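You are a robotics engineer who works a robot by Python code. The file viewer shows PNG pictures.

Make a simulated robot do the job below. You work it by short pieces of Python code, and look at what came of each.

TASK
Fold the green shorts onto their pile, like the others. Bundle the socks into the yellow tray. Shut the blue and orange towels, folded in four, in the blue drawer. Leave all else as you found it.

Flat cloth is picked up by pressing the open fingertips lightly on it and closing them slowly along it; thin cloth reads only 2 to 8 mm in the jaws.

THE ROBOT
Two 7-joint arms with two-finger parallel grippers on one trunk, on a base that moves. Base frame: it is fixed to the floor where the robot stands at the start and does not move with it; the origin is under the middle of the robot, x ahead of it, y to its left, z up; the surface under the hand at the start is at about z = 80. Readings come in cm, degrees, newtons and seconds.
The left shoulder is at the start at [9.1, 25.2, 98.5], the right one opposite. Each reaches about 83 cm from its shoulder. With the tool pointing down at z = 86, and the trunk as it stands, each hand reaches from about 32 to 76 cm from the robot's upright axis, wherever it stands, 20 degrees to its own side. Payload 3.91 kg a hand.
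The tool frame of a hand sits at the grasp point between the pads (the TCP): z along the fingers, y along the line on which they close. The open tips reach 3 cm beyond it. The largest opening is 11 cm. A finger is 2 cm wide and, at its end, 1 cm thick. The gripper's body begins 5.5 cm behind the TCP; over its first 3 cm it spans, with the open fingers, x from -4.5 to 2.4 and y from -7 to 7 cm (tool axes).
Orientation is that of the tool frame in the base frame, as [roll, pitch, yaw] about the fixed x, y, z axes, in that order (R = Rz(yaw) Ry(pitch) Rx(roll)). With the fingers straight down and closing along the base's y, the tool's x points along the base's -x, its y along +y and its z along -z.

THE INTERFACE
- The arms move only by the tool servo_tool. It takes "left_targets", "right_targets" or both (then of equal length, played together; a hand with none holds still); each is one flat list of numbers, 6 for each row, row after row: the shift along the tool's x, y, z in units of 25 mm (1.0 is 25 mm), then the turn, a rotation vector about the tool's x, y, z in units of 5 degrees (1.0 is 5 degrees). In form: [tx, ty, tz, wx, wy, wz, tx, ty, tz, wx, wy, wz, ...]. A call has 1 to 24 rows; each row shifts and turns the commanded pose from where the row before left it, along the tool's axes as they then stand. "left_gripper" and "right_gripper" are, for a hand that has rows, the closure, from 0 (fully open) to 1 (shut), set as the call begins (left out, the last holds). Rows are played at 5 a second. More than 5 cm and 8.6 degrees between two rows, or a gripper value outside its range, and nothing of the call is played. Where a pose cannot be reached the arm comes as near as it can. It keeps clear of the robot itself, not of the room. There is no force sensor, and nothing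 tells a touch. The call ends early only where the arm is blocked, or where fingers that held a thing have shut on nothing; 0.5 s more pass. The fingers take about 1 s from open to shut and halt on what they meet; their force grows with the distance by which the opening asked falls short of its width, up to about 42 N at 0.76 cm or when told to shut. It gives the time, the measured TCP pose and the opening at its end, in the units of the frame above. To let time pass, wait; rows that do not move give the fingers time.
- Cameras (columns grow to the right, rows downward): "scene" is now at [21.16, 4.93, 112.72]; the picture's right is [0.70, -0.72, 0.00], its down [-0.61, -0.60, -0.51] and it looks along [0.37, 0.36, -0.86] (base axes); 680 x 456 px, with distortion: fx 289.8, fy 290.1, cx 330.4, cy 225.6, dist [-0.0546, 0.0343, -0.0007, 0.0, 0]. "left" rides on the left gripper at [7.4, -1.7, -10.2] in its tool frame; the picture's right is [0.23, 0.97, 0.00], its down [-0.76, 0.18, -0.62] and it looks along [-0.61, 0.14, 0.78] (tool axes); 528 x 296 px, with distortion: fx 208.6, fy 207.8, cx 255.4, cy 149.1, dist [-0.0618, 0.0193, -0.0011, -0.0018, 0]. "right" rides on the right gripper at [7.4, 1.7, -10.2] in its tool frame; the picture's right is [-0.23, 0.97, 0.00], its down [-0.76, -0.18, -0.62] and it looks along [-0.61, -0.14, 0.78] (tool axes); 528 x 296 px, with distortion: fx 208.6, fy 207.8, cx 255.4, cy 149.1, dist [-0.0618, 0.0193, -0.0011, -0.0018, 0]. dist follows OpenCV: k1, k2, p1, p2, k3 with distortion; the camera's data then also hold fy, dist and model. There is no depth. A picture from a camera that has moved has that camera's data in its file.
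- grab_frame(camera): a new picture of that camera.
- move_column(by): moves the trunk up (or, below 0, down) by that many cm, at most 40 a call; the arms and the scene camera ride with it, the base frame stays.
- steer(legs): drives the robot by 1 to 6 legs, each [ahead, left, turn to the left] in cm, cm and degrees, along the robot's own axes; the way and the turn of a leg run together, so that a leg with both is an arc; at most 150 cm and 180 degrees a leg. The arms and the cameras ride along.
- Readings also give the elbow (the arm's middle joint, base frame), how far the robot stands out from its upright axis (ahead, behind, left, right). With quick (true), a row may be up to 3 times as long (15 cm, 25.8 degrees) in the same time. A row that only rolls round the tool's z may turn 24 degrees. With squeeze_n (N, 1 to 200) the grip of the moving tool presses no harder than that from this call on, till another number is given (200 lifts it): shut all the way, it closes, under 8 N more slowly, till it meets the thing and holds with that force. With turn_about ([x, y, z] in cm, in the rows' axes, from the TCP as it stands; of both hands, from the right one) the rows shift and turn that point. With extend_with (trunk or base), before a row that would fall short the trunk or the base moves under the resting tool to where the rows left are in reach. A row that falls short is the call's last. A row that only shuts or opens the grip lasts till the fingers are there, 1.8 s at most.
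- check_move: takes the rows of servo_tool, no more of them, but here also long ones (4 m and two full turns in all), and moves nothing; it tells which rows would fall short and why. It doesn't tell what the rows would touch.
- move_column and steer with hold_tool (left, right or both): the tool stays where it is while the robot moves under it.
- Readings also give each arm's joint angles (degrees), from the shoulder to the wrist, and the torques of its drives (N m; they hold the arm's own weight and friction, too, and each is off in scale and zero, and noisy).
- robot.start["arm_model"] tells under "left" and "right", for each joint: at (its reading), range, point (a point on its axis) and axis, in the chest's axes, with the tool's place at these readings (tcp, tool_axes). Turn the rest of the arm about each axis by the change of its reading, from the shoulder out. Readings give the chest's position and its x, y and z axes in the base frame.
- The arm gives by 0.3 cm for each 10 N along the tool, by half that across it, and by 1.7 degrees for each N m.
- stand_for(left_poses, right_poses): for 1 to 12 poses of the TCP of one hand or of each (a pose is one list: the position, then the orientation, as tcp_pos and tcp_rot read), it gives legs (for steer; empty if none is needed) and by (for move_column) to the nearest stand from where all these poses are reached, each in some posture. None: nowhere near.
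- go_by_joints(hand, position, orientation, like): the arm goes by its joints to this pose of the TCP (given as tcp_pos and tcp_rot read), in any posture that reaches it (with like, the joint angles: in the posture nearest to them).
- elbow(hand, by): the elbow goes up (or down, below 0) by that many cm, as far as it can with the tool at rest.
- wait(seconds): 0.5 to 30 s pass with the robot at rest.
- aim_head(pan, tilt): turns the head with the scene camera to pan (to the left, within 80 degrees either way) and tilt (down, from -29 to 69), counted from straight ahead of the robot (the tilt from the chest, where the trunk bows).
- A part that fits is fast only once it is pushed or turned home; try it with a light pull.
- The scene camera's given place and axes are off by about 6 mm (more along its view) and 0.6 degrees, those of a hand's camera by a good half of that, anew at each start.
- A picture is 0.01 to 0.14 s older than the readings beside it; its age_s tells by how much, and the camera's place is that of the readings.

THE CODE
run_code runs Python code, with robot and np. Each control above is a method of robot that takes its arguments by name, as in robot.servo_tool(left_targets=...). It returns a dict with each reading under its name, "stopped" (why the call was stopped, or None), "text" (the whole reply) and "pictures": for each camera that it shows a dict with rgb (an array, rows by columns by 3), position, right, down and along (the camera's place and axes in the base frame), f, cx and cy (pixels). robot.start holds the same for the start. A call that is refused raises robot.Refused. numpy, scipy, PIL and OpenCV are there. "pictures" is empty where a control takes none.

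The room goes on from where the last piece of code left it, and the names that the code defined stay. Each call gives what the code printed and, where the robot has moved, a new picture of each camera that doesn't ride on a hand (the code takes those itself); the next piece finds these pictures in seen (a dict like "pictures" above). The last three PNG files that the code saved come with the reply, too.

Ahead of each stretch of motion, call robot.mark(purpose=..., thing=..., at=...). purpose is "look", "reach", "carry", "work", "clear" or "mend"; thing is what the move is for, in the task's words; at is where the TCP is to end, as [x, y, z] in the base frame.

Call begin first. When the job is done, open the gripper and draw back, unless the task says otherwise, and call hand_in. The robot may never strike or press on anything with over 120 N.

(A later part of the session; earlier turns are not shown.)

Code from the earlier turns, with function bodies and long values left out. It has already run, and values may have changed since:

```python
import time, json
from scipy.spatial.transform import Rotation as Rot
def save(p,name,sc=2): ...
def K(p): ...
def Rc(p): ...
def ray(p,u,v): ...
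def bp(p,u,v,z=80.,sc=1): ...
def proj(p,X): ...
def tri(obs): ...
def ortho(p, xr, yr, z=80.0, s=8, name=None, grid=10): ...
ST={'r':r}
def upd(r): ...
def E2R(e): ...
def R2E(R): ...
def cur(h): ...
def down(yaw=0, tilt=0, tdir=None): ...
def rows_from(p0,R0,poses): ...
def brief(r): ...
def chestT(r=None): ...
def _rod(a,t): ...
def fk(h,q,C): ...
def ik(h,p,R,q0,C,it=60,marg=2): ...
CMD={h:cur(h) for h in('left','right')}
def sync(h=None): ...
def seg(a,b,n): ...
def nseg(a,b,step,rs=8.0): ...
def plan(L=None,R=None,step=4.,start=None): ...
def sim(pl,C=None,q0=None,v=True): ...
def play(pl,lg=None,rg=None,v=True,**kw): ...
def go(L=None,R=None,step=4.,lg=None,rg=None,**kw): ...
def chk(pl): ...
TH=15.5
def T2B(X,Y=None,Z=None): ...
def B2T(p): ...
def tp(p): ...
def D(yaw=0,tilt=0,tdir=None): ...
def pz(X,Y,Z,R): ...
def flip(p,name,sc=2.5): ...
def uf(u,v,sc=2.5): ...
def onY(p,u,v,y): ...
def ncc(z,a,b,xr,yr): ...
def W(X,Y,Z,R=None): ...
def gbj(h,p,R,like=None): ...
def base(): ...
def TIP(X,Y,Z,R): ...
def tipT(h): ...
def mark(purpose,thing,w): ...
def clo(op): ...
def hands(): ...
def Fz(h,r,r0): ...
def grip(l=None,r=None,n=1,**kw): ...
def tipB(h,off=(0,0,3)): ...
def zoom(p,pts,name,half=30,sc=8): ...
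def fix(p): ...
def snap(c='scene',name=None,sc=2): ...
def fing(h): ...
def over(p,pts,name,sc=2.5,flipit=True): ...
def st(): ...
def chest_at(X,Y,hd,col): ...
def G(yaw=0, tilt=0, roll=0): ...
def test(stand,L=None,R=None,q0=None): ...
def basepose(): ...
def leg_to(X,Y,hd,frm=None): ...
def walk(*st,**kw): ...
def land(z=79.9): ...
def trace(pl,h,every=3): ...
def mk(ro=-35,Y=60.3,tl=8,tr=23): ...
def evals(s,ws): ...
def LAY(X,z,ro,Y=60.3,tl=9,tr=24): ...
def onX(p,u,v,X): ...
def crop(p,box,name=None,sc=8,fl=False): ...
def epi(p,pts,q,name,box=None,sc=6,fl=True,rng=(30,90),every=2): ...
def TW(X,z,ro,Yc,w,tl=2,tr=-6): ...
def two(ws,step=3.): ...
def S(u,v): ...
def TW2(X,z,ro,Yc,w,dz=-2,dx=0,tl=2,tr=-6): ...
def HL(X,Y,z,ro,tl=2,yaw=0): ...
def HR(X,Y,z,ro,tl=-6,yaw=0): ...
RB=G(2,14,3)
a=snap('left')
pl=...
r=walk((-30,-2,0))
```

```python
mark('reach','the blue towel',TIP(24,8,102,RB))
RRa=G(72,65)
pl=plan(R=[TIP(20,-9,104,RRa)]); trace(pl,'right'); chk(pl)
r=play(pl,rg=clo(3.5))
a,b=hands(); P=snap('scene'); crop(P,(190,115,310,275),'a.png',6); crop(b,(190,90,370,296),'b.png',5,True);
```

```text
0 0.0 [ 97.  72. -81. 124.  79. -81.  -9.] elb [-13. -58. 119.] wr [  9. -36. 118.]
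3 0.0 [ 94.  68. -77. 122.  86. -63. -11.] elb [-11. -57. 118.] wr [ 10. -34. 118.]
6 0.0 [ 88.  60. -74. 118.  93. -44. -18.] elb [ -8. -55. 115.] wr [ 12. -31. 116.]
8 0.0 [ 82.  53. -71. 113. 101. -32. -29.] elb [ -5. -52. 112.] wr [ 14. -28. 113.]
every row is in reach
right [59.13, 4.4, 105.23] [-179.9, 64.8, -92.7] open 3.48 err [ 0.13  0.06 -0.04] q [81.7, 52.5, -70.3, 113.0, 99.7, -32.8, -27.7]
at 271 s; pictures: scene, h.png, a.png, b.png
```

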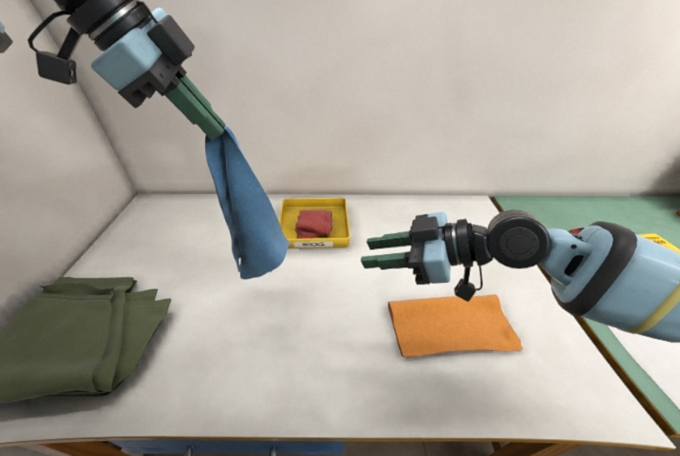

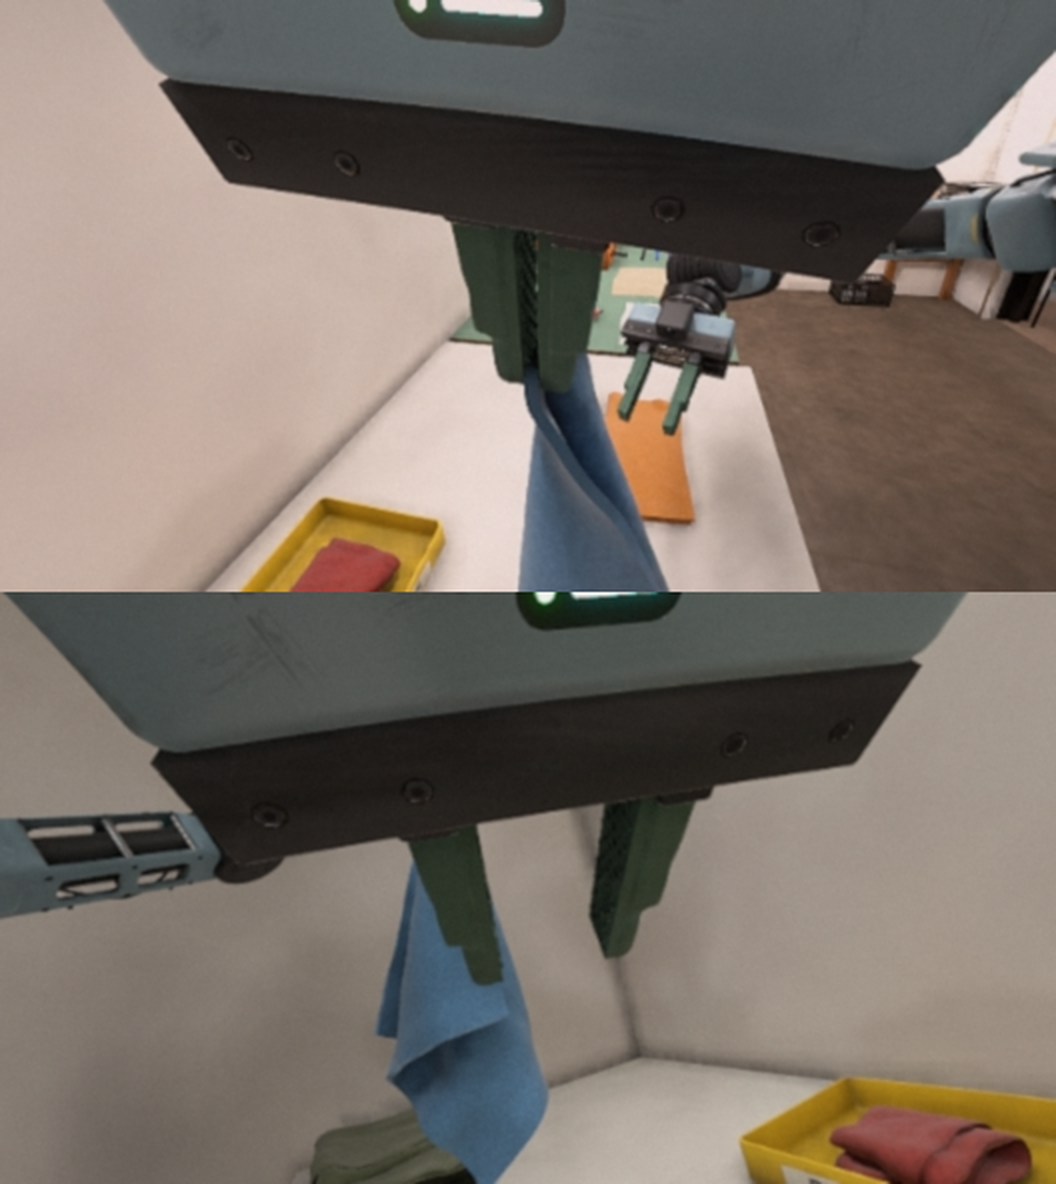

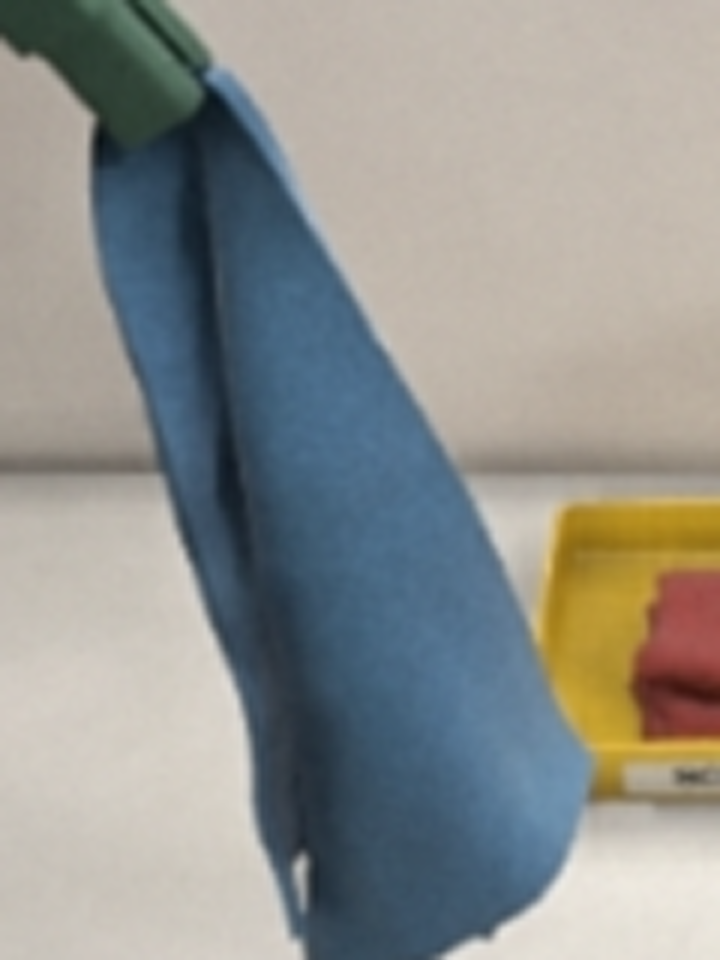

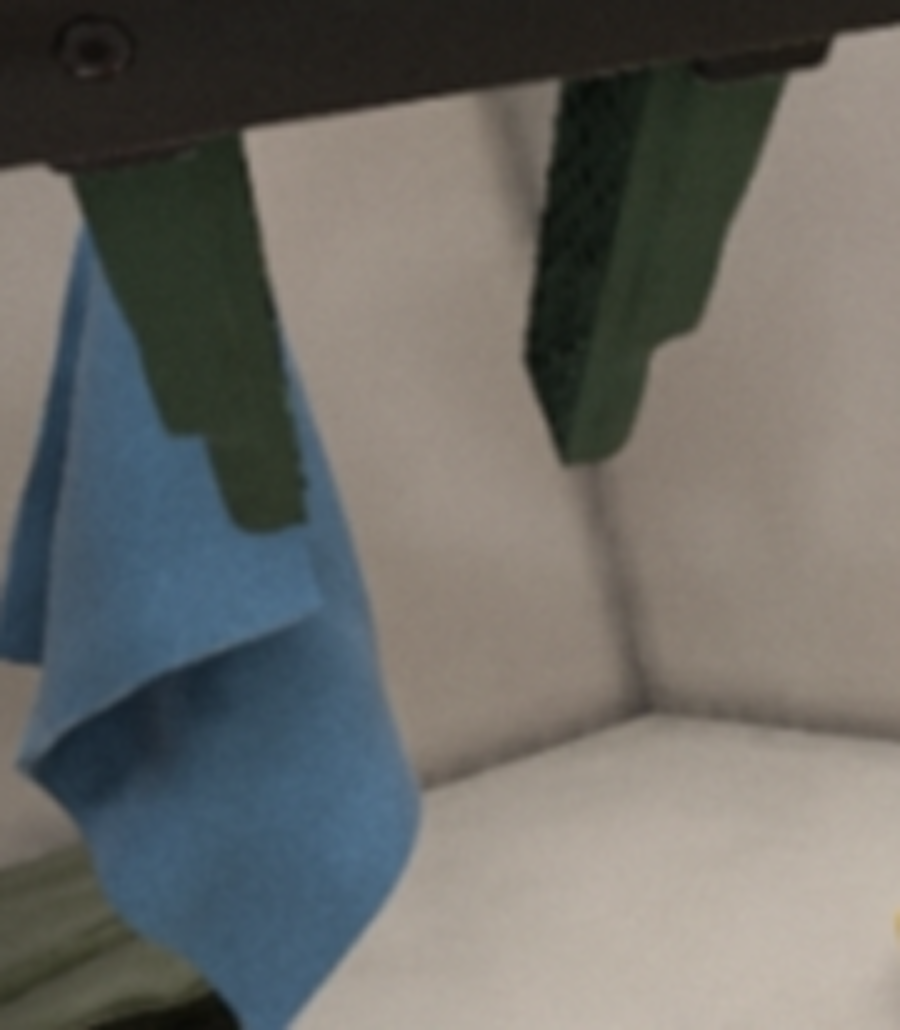

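```python
time.sleep(2)
b=snap('right'); P=snap('scene'); crop(P,(200,190,320,300),'a.png',8); crop(b,(170,150,310,296),'b.png',7,True);
```

```text
at 274 s; pictures: a.png, b.png
```

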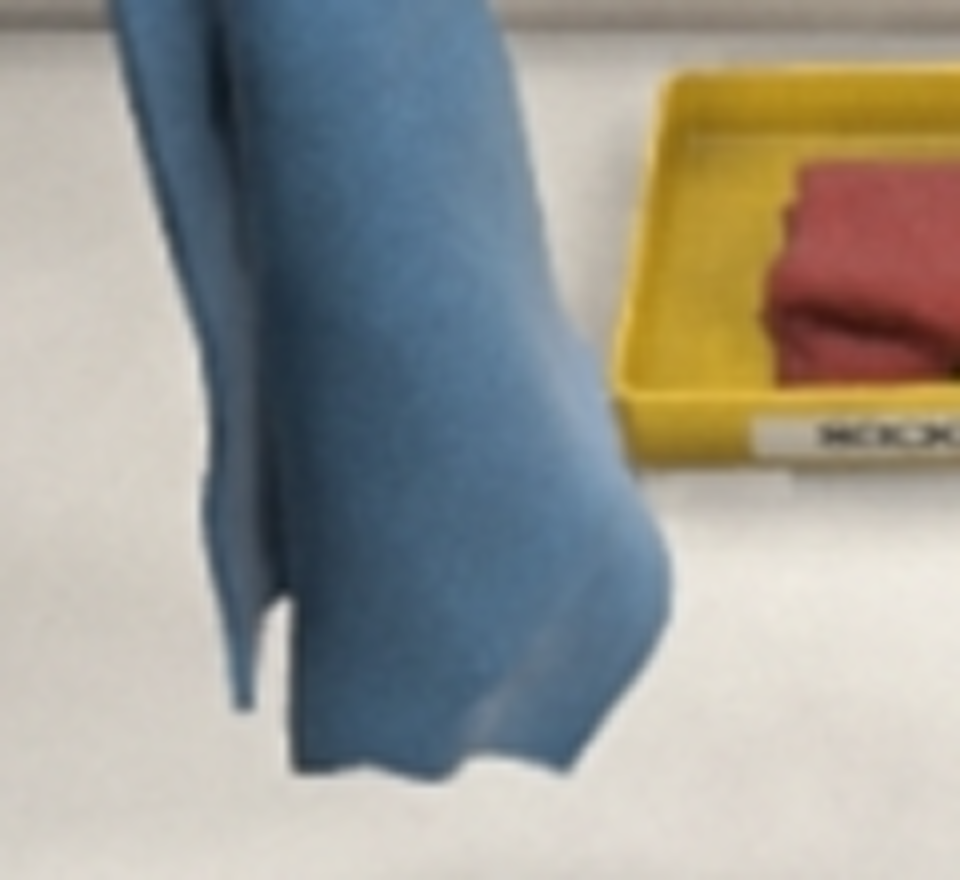

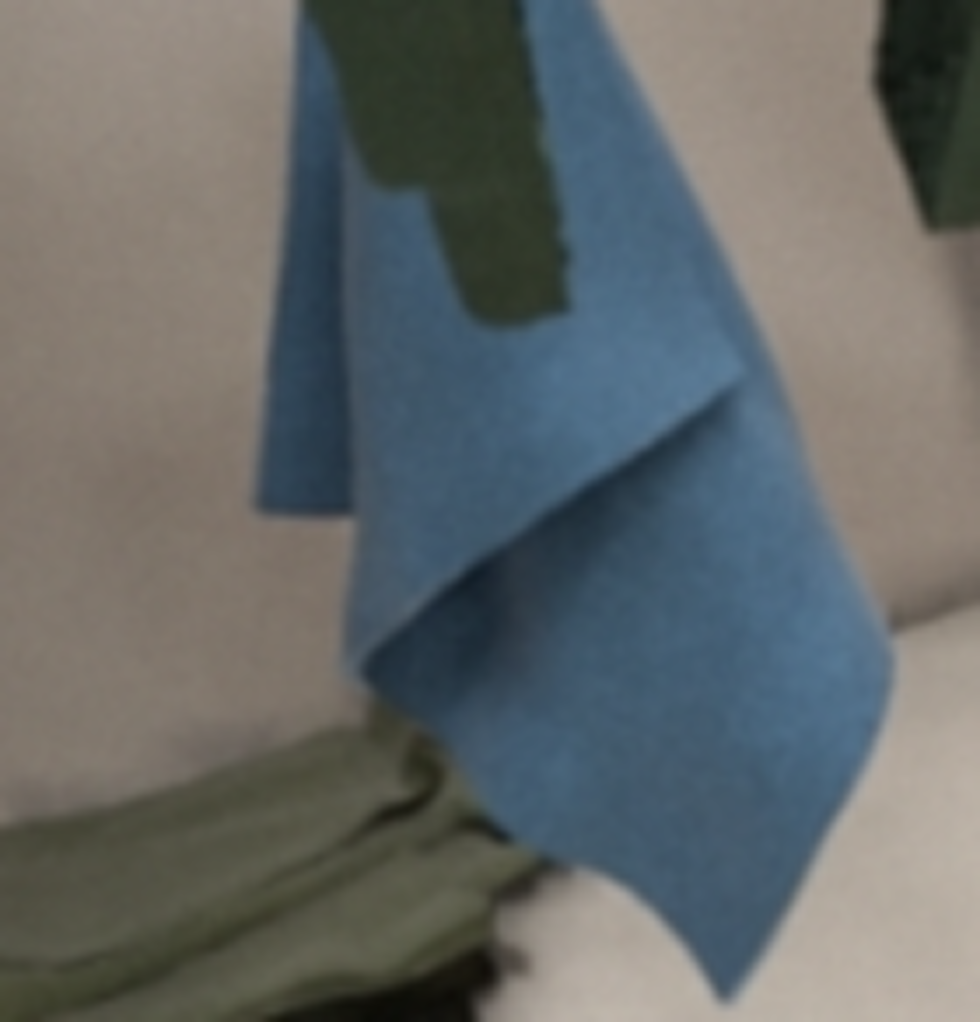

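```python
def cs(u,v,box,sc): return box[0]+(u+.5)/sc-.5,box[1]+(v+.5)/sc-.5
def cf(u,v,box,sc): x,y=cs(u,v,box,sc); return 527-x,295-y
bs,bb=(200,190),(170,150); tL=tipB('left')
for n,s_,h_ in(('left corner',(243,712),(255,512)),('near pleat',(297,772),(355,680)),('flap corner',(582,345),(742,378)),('bottom',(570,772),(725,1003)),('far pleat',(672,585),(893,660))):
    X,e=tri([(P,*cs(*s_,bs,8)),(b,*cf(*h_,bb,7))]); print(n,B2T(X),np.linalg.norm(X-tL).round(1),e)
for i in range(4):
    time.sleep(.25); bq=snap('right'); m=(bq['rgb'][...,2].astype(int)-bq['rgb'][...,0]>25); m=m[::-1,::-1]; ys,xs=np.nonzero(m[200:,150:330]); print(i,xs.min(),xs.max(),xs.mean().round(1))
```

```text
left corner [ 17.81  14.74 100.49] 24.4 [array([-0.1,  1. ]), array([-0.7,  0.8])]
near pleat [19.51 14.89 96.21] 28.2 [array([-0.1,  0.9]), array([-0.7,  0.9])]
flap corner [ 28.34   8.96 101.38] 23.4 [array([-0.5,  1.5]), array([-1.1,  1.6])]
bottom [25.5  10.48 88.39] 35.7 [array([-0. ,  1.1]), array([-0.9,  1.4])]
far pleat [28.63  7.22 94.19] 30.7 [array([ 1.1, -4.3]), array([ 3.7, -5.3])]
0 60 147 107.8
1 59 146 107.8
2 60 148 108.6
3 60 148 109.7
at 278 s; pictures: none, as the robot has not moved
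```

```python
pl=plan(L=[TIP(20,12.5,124,G(-158,18,5))],step=0.4); print(len(pl['left'])); trace(pl,'left'); chk(pl)
mark('work','the blue towel',pl['left'][-1])
r=play(pl)
time.sleep(2.5)
b=snap('right'); P=snap('scene'); crop(P,(180,130,320,330),'a.png',5); crop(b,(110,110,310,296),'b.png',5,True);
```

```text
10
0 0.0 [128.  40. -80.  85. 115. -87. -44.] elb [ -0.  42. 131.] wr [ 20.  23. 143.]
3 0.0 [127.  35. -78.  78. 119. -97. -65.] elb [  1.  40. 131.] wr [ 23.  22. 144.]
6 0.0 [ 126.   30.  -78.   71.  120. -107.  -85.] elb [  3.  37. 131.] wr [ 25.  20. 144.]
9 0.0 [ 130.   25.  -85.   66.  123. -113. -107.] elb [  3.  34. 133.] wr [ 26.  17. 145.]
every row is in reach
left [54.04, 28.53, 126.79] [175.0, 17.9, 35.8] open 0.35 err [ 0.09 -0.   -0.05] q [132.7, 25.0, -89.2, 65.4, 125.9, -111.4, -108.6]
at 286 s; pictures: scene, a.png, b.png
```

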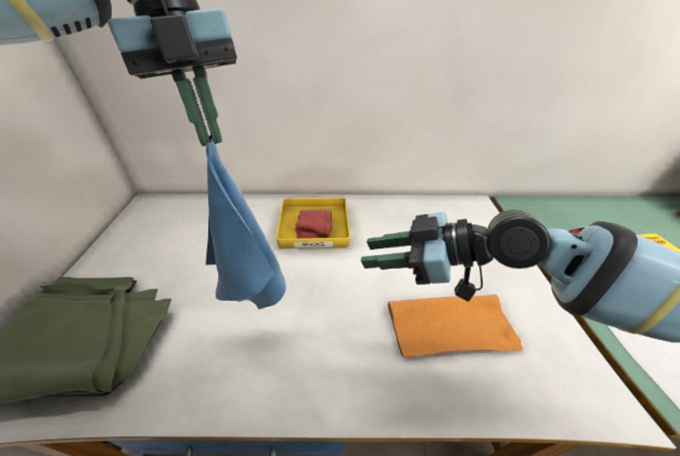

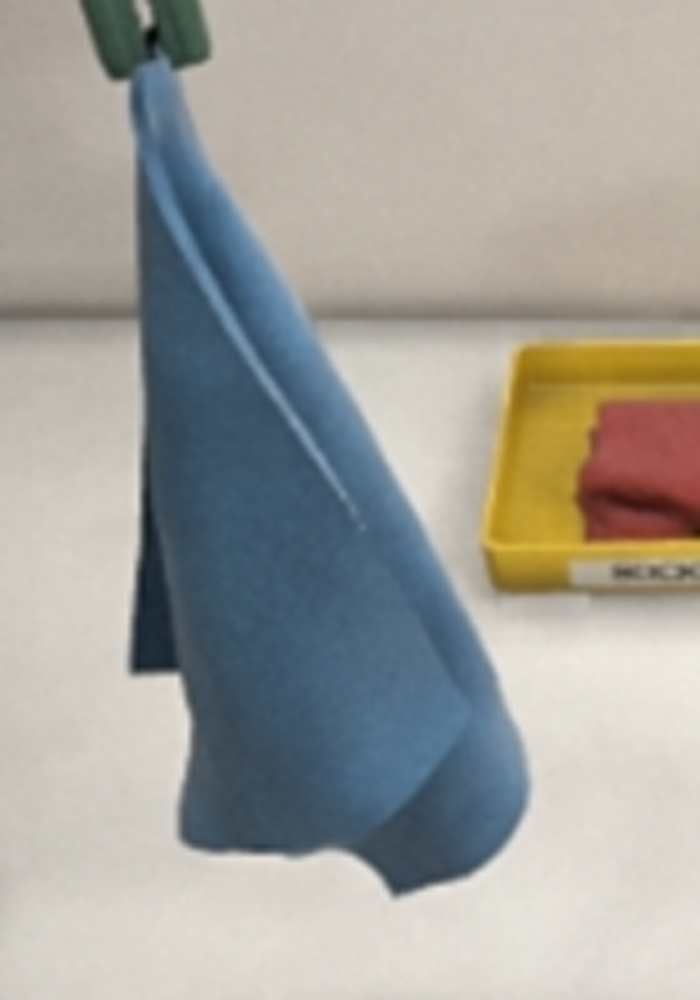

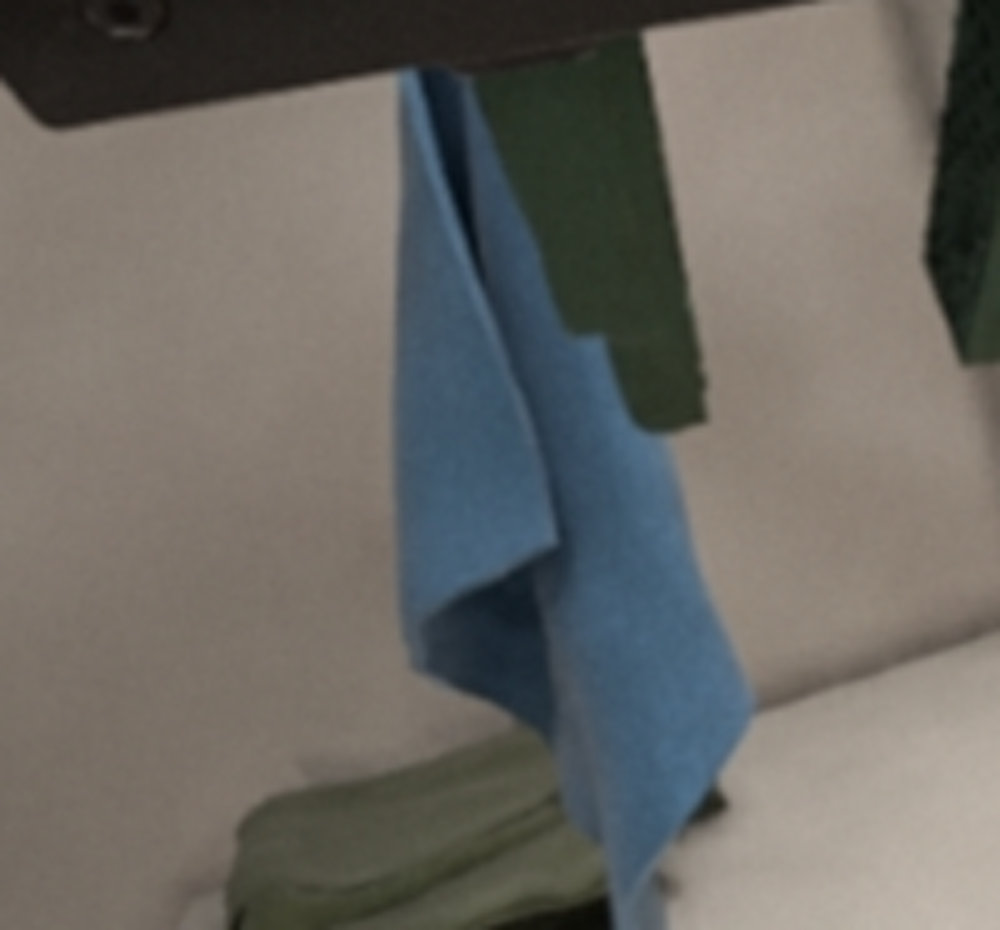

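```python
bs,bb=(180,130),(110,110); tL=tipB('left')
for n,s_,h_ in(('corner',(470,712),(556,542)),('edge low',(345,846),(430,618)),('edge up',(362,528),(512,370)),('body right',(528,785),(752,708)),('bottom',(395,895),(620,935))):
    X,e=tri([(P,*cs(*s_,bs,5)),(b,*cf(*h_,bb,5))]); print(n,B2T(X),np.linalg.norm(X-tL).round(1),e)
time.sleep(1.5)
b=snap('right'); P=snap('scene'); crop(P,(180,130,320,330),'a.png',5); crop(b,(110,110,310,296),'b.png',5,True);
```

```text
corner [ 18.93   7.31 101.09] 23.5 [array([-0. ,  0.3]), array([-0.2,  0.2])]
edge low [15.3  11.19 99.27] 25.2 [array([ 0.1, -2.7]), array([ 2.3, -2.5])]
edge up [ 19.86  10.42 107.11] 17.0 [array([-1.6,  8. ]), array([-5.3,  6.9])]
body right [22.08  6.11 95.01] 29.7 [array([ 0.9, -6.4]), array([ 6. , -7.8])]
bottom [19.61 11.95 89.25] 34.7 [array([-0. , -0.5]), array([ 0.4, -0.6])]
at 287 s; pictures: a.png, b.png
```

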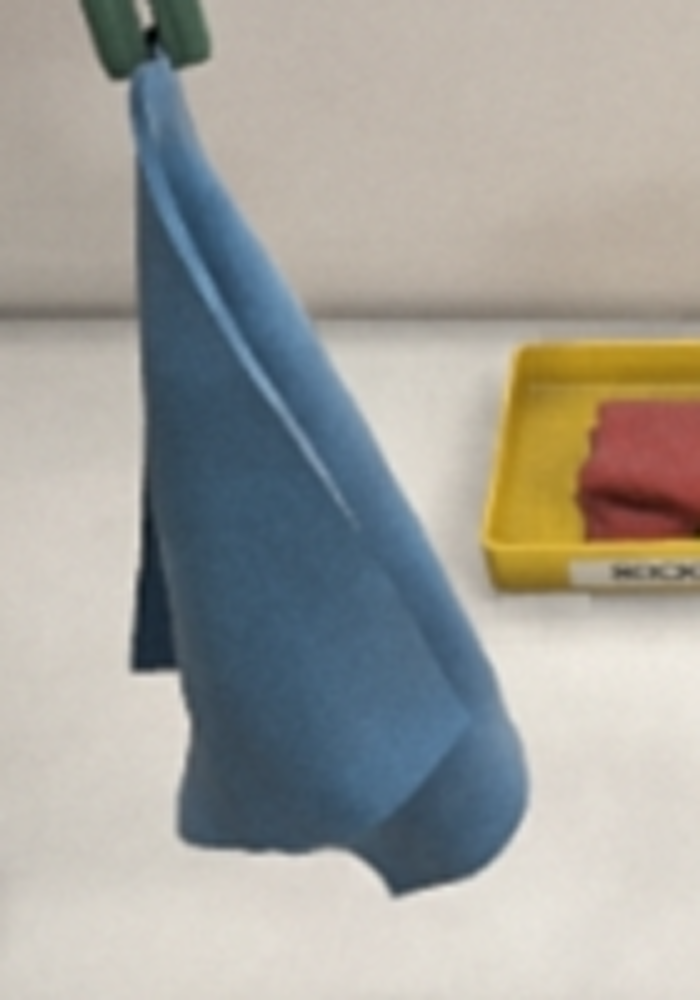

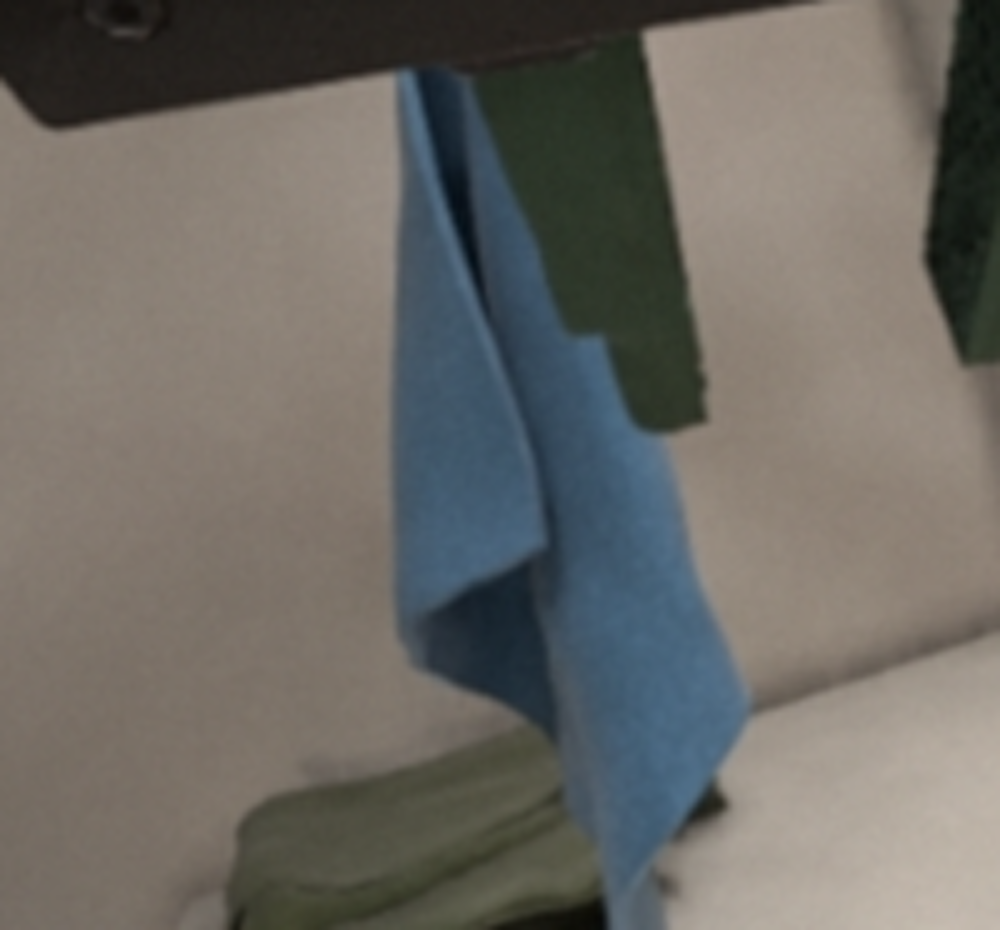

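```python
RRa=G(112,78); dvec=Rot.from_euler('z',-TH,degrees=True).apply(RRa.apply([0,0,1.])); print(dvec)
c=np.array([18.7,7.3,101.3]); pre=c-3*dvec
mark('reach','the blue towel',TIP(*c,RRa))
pl=plan(R=[TIP(*pre,RRa)],step=3); trace(pl,'right',2); chk(pl)
r=play(pl,rg=clo(2.6))
b=snap('right'); P=snap('scene'); crop(P,(210,210,330,330),'a.png',8); crop(b,(200,110,350,260),'b.png',7,True);
```

```text
[-0.37  0.91 -0.21]
0 0.0 [ 80.  47. -68. 107. 110. -37. -41.] elb [ -4. -50. 110.] wr [ 16. -27. 112.]
2 0.0 [ 77.  36. -64.  94. 122. -49. -60.] elb [ -1. -45. 107.] wr [ 21. -23. 110.]
4 0.0 [ 77.  23. -62.  77. 130. -64. -75.] elb [  2. -38. 106.] wr [ 26. -18. 108.]
5 0.0 [ 78.  16. -62.  66. 132. -72. -81.] elb [  3. -34. 106.] wr [ 28. -15. 107.]
every row is in reach
right [57.2, 17.73, 102.54] [-179.5, 78.0, -52.1] open 2.62 err [ 0.12 -0.03 -0.01] q [78.4, 15.8, -61.3, 66.2, 131.7, -71.9, -81.2]
at 289 s; pictures: scene, a.png, b.png
```

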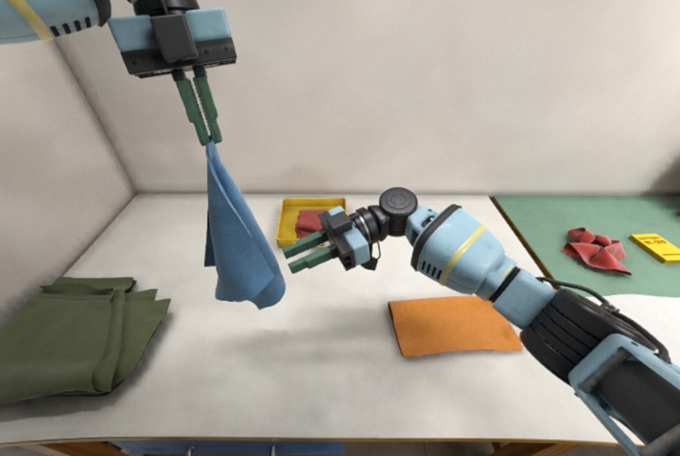

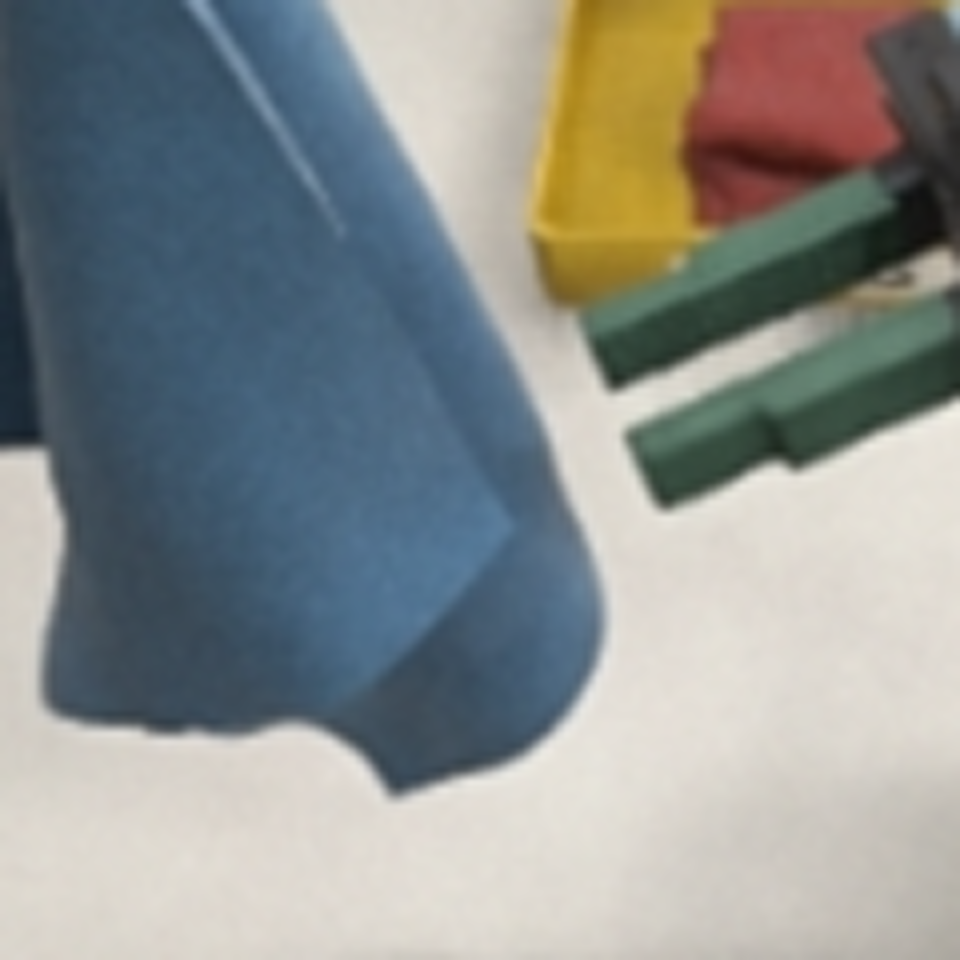

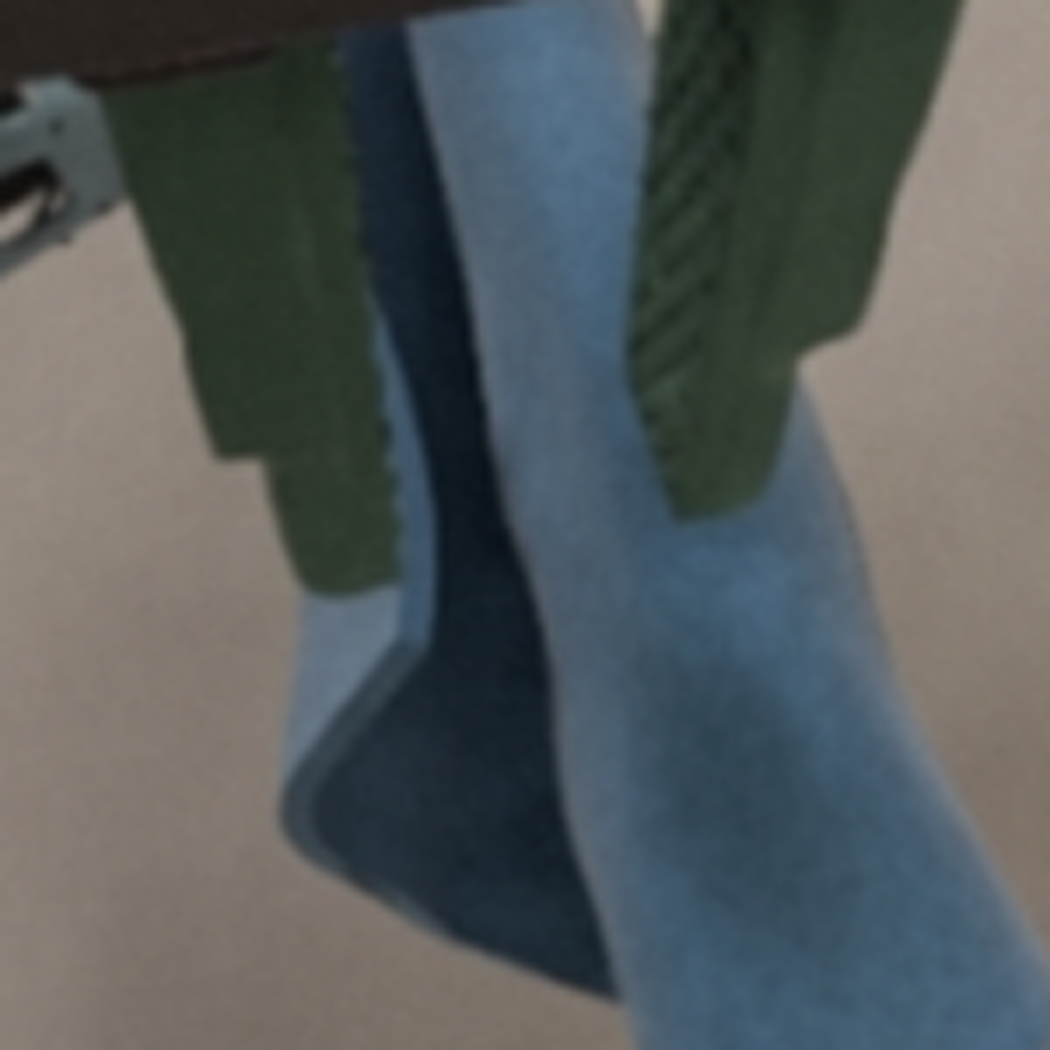

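```python
import inspect
print(tipT('left'),tipT('right'))
snap('scene','s.png'); hands()
```

```text
[ 20.04  12.42 124.02] [ 19.91   4.52 101.92]
at 290 s; pictures: s.png, h.png
```

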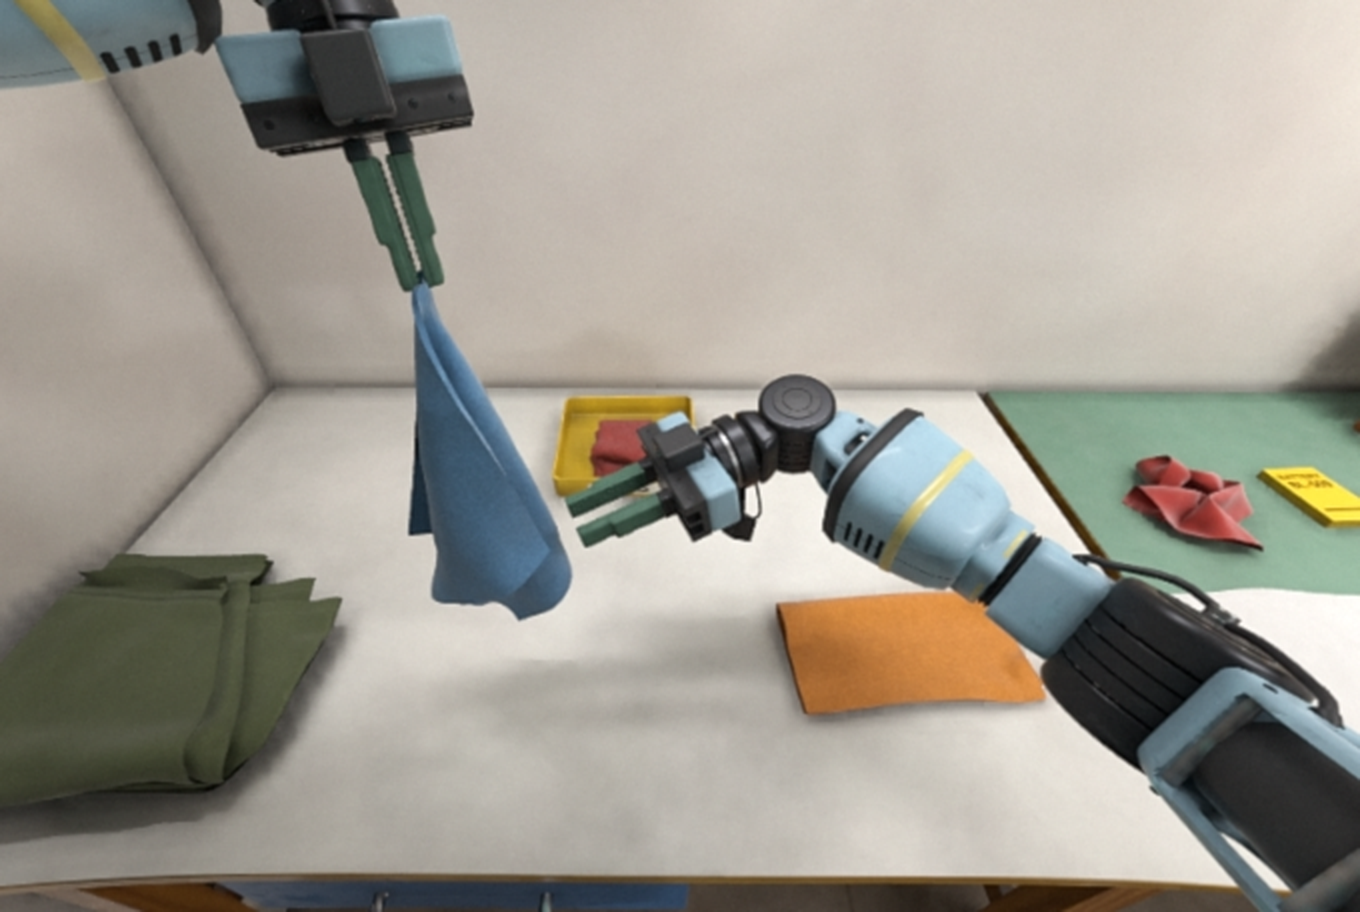

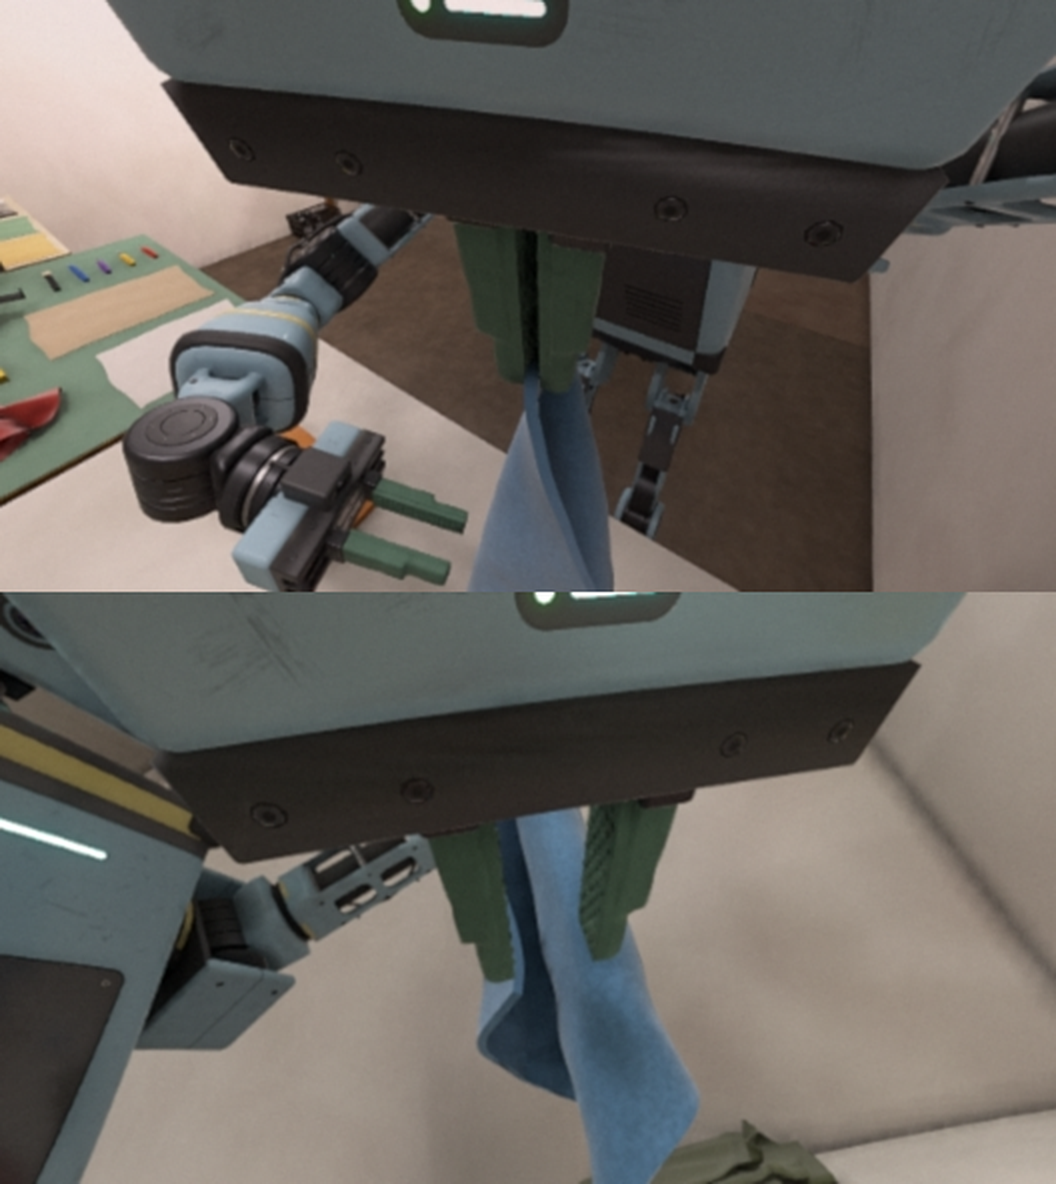

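```python
ps=snap('scene'); pr=snap('right'); pl_=snap('left')
crop(ps,(190,220,330,320),'a.png',8)
crop(pr,(210,90,370,296),'b.png',5,True)
X,e=tri([(ps,*S(549,551)),(pr,*uf(518,992-592,2))]); print(B2T(X),e)
P_,R_=cur('right'); print('tool',R_.inv().apply(X-P_))
print(R_.apply([0,1,0]),R_.apply([1,0,0]))
```

```text
[ 17.9    6.99 101.25] [array([0.1, 1. ]), array([-1.3,  1.8])]
tool [0.02 0.94 6.11]
[-0.79 -0.61 -0.  ] [ 0.13 -0.16 -0.98]
at 290 s; pictures: a.png, b.png
```

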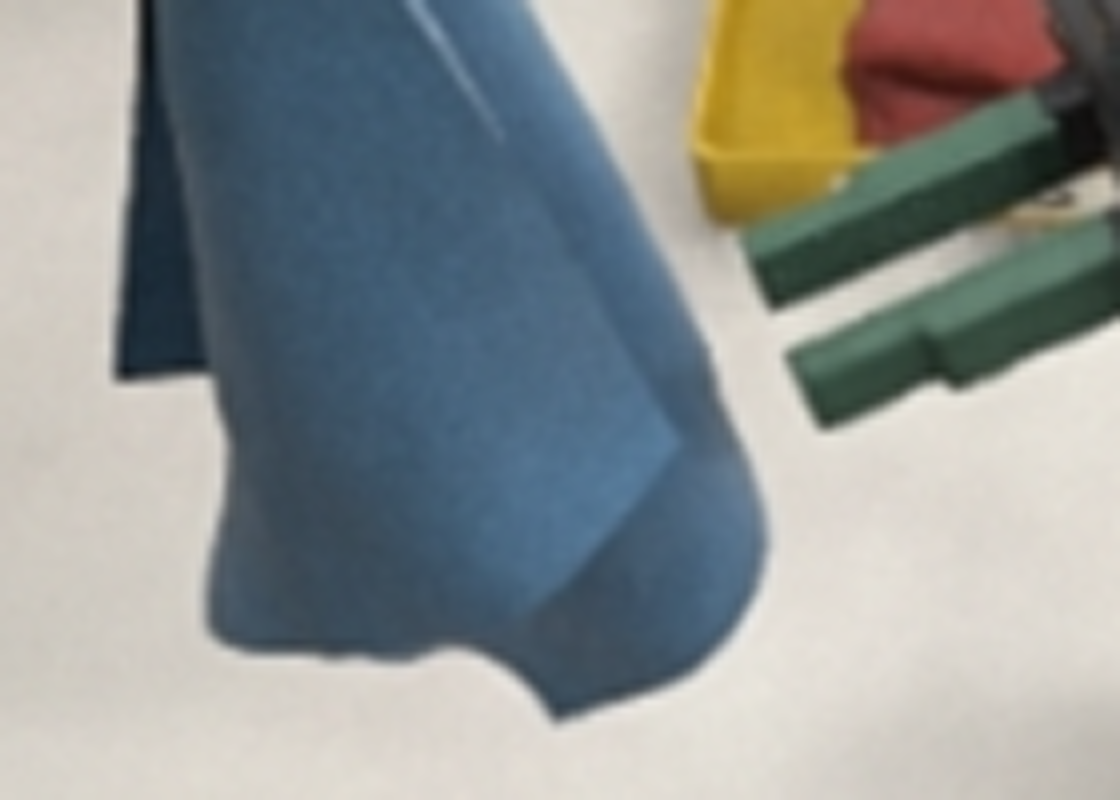

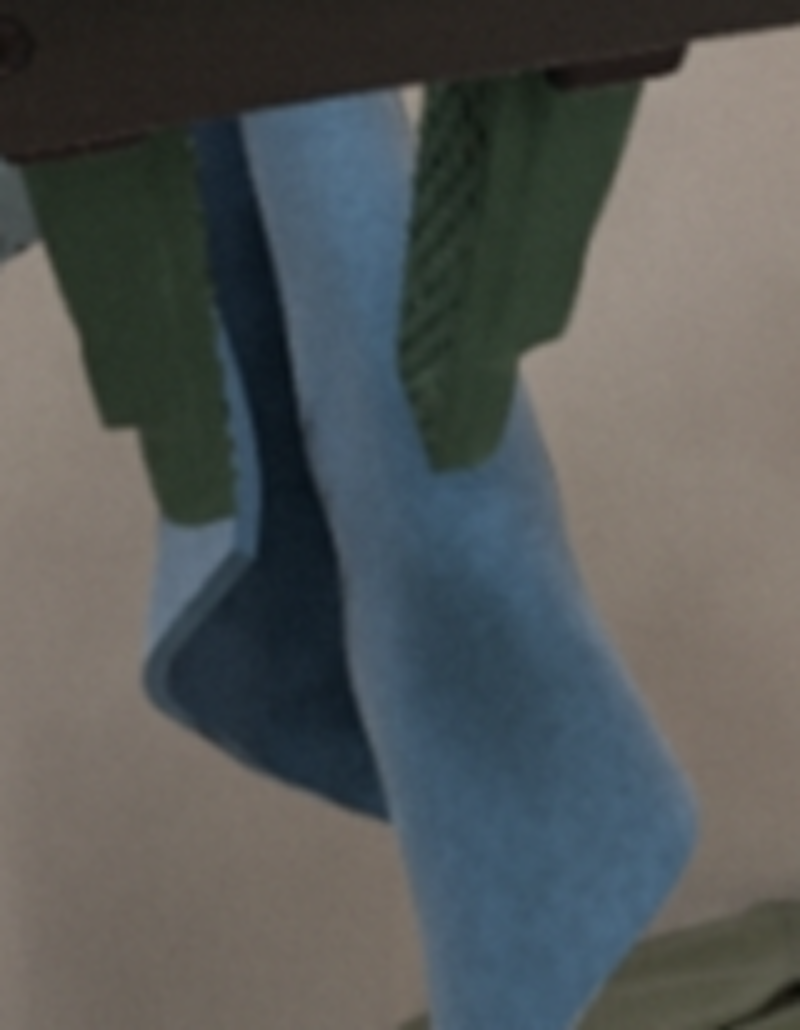

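```python
P_,R_=CMD['right']
w1=(P_+R_.apply([0.0,1.45,2.2]),R_); w2=(P_+R_.apply([0.0,1.6,5.3]),R_)
mark('reach','blue towel',w2)
go(R=[w1,w2],step=1.5)
ps=snap('scene'); pr=snap('right')
crop(ps,(190,220,330,320),'a.png',8)
crop(pr,(210,90,370,296),'b.png',5,True);
```

```text
right [52.69, 20.92, 101.45] [-179.9, 77.9, -52.5] open 2.62 err [0.04 0.02 0.  ] q [75.3, 14.0, -62.7, 73.3, 127.7, -64.7, -77.4]
at 292 s; pictures: scene, a.png, b.png
```

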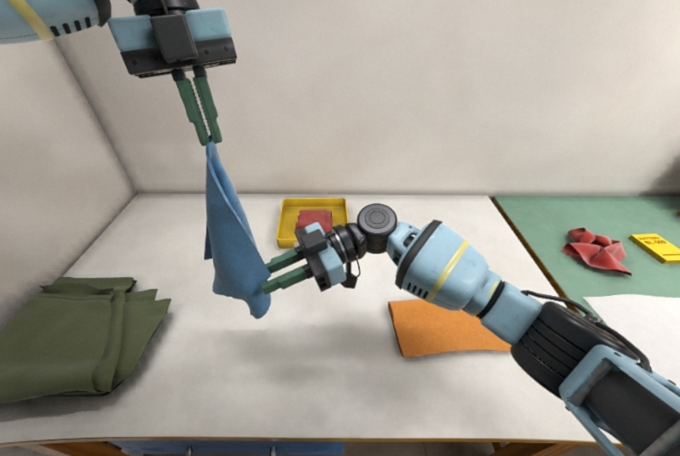

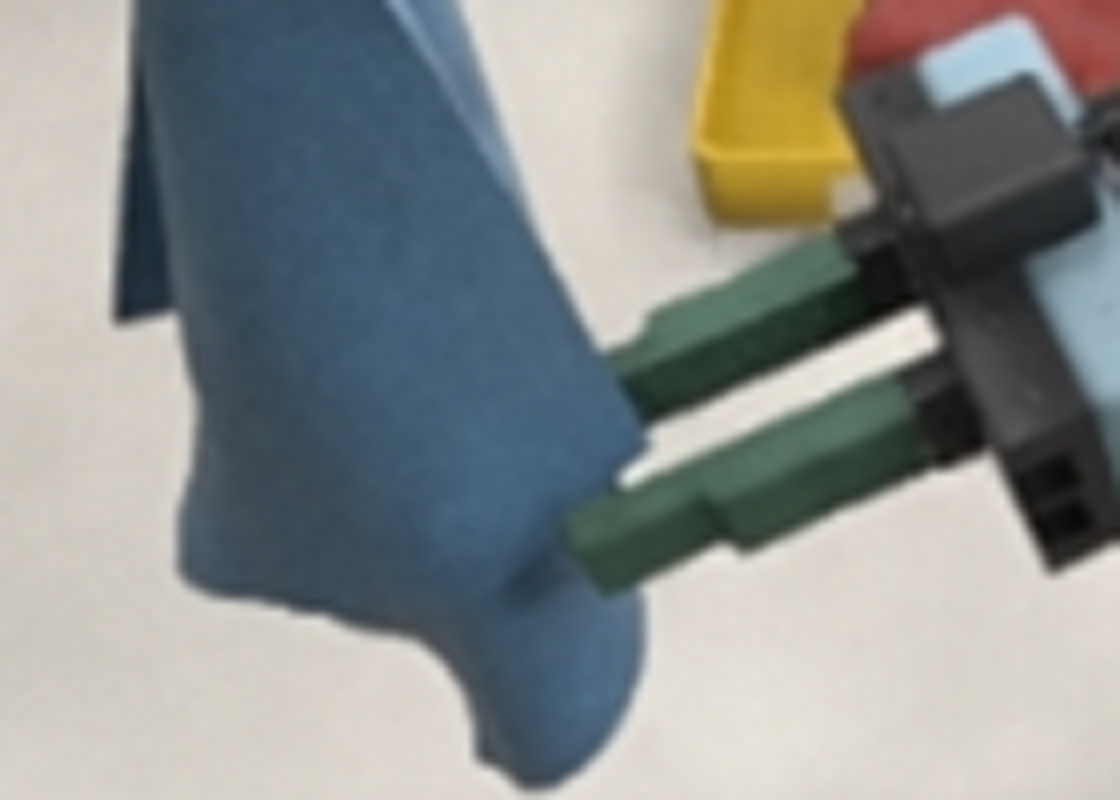

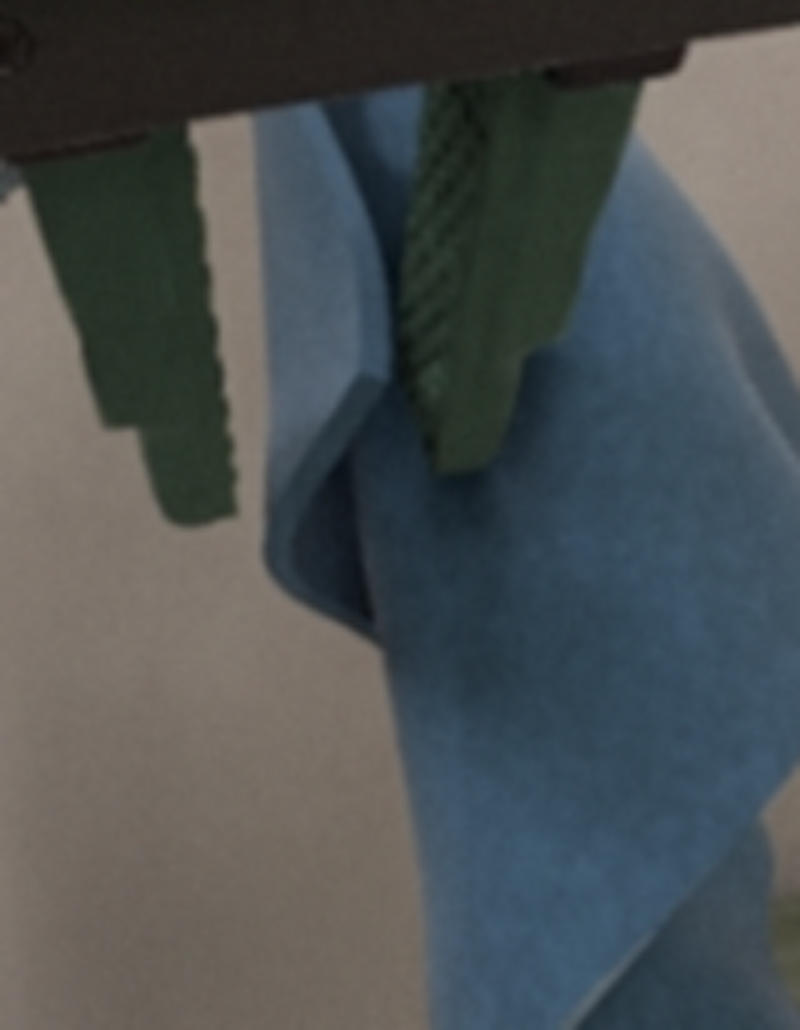

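```python
P_,R_=CMD['right']
w2=(P_+R_.apply([0.6,0.0,0.8]),R_)
go(R=[w2],step=1.5,v=False)
grip(r=1,squeeze_n=25)
ps=snap('scene'); pr=snap('right')
crop(ps,(190,220,330,320),'a.png',8)
crop(pr,(210,90,370,296),'b.png',5,True);
print(tipT('left'),tipT('right'))
```

```text
t 296.1 open 0.35 0.27 None
[ 20.09  12.49 123.97] [ 16.17   9.35 100.03]
at 296 s; pictures: scene, a.png, b.png
```

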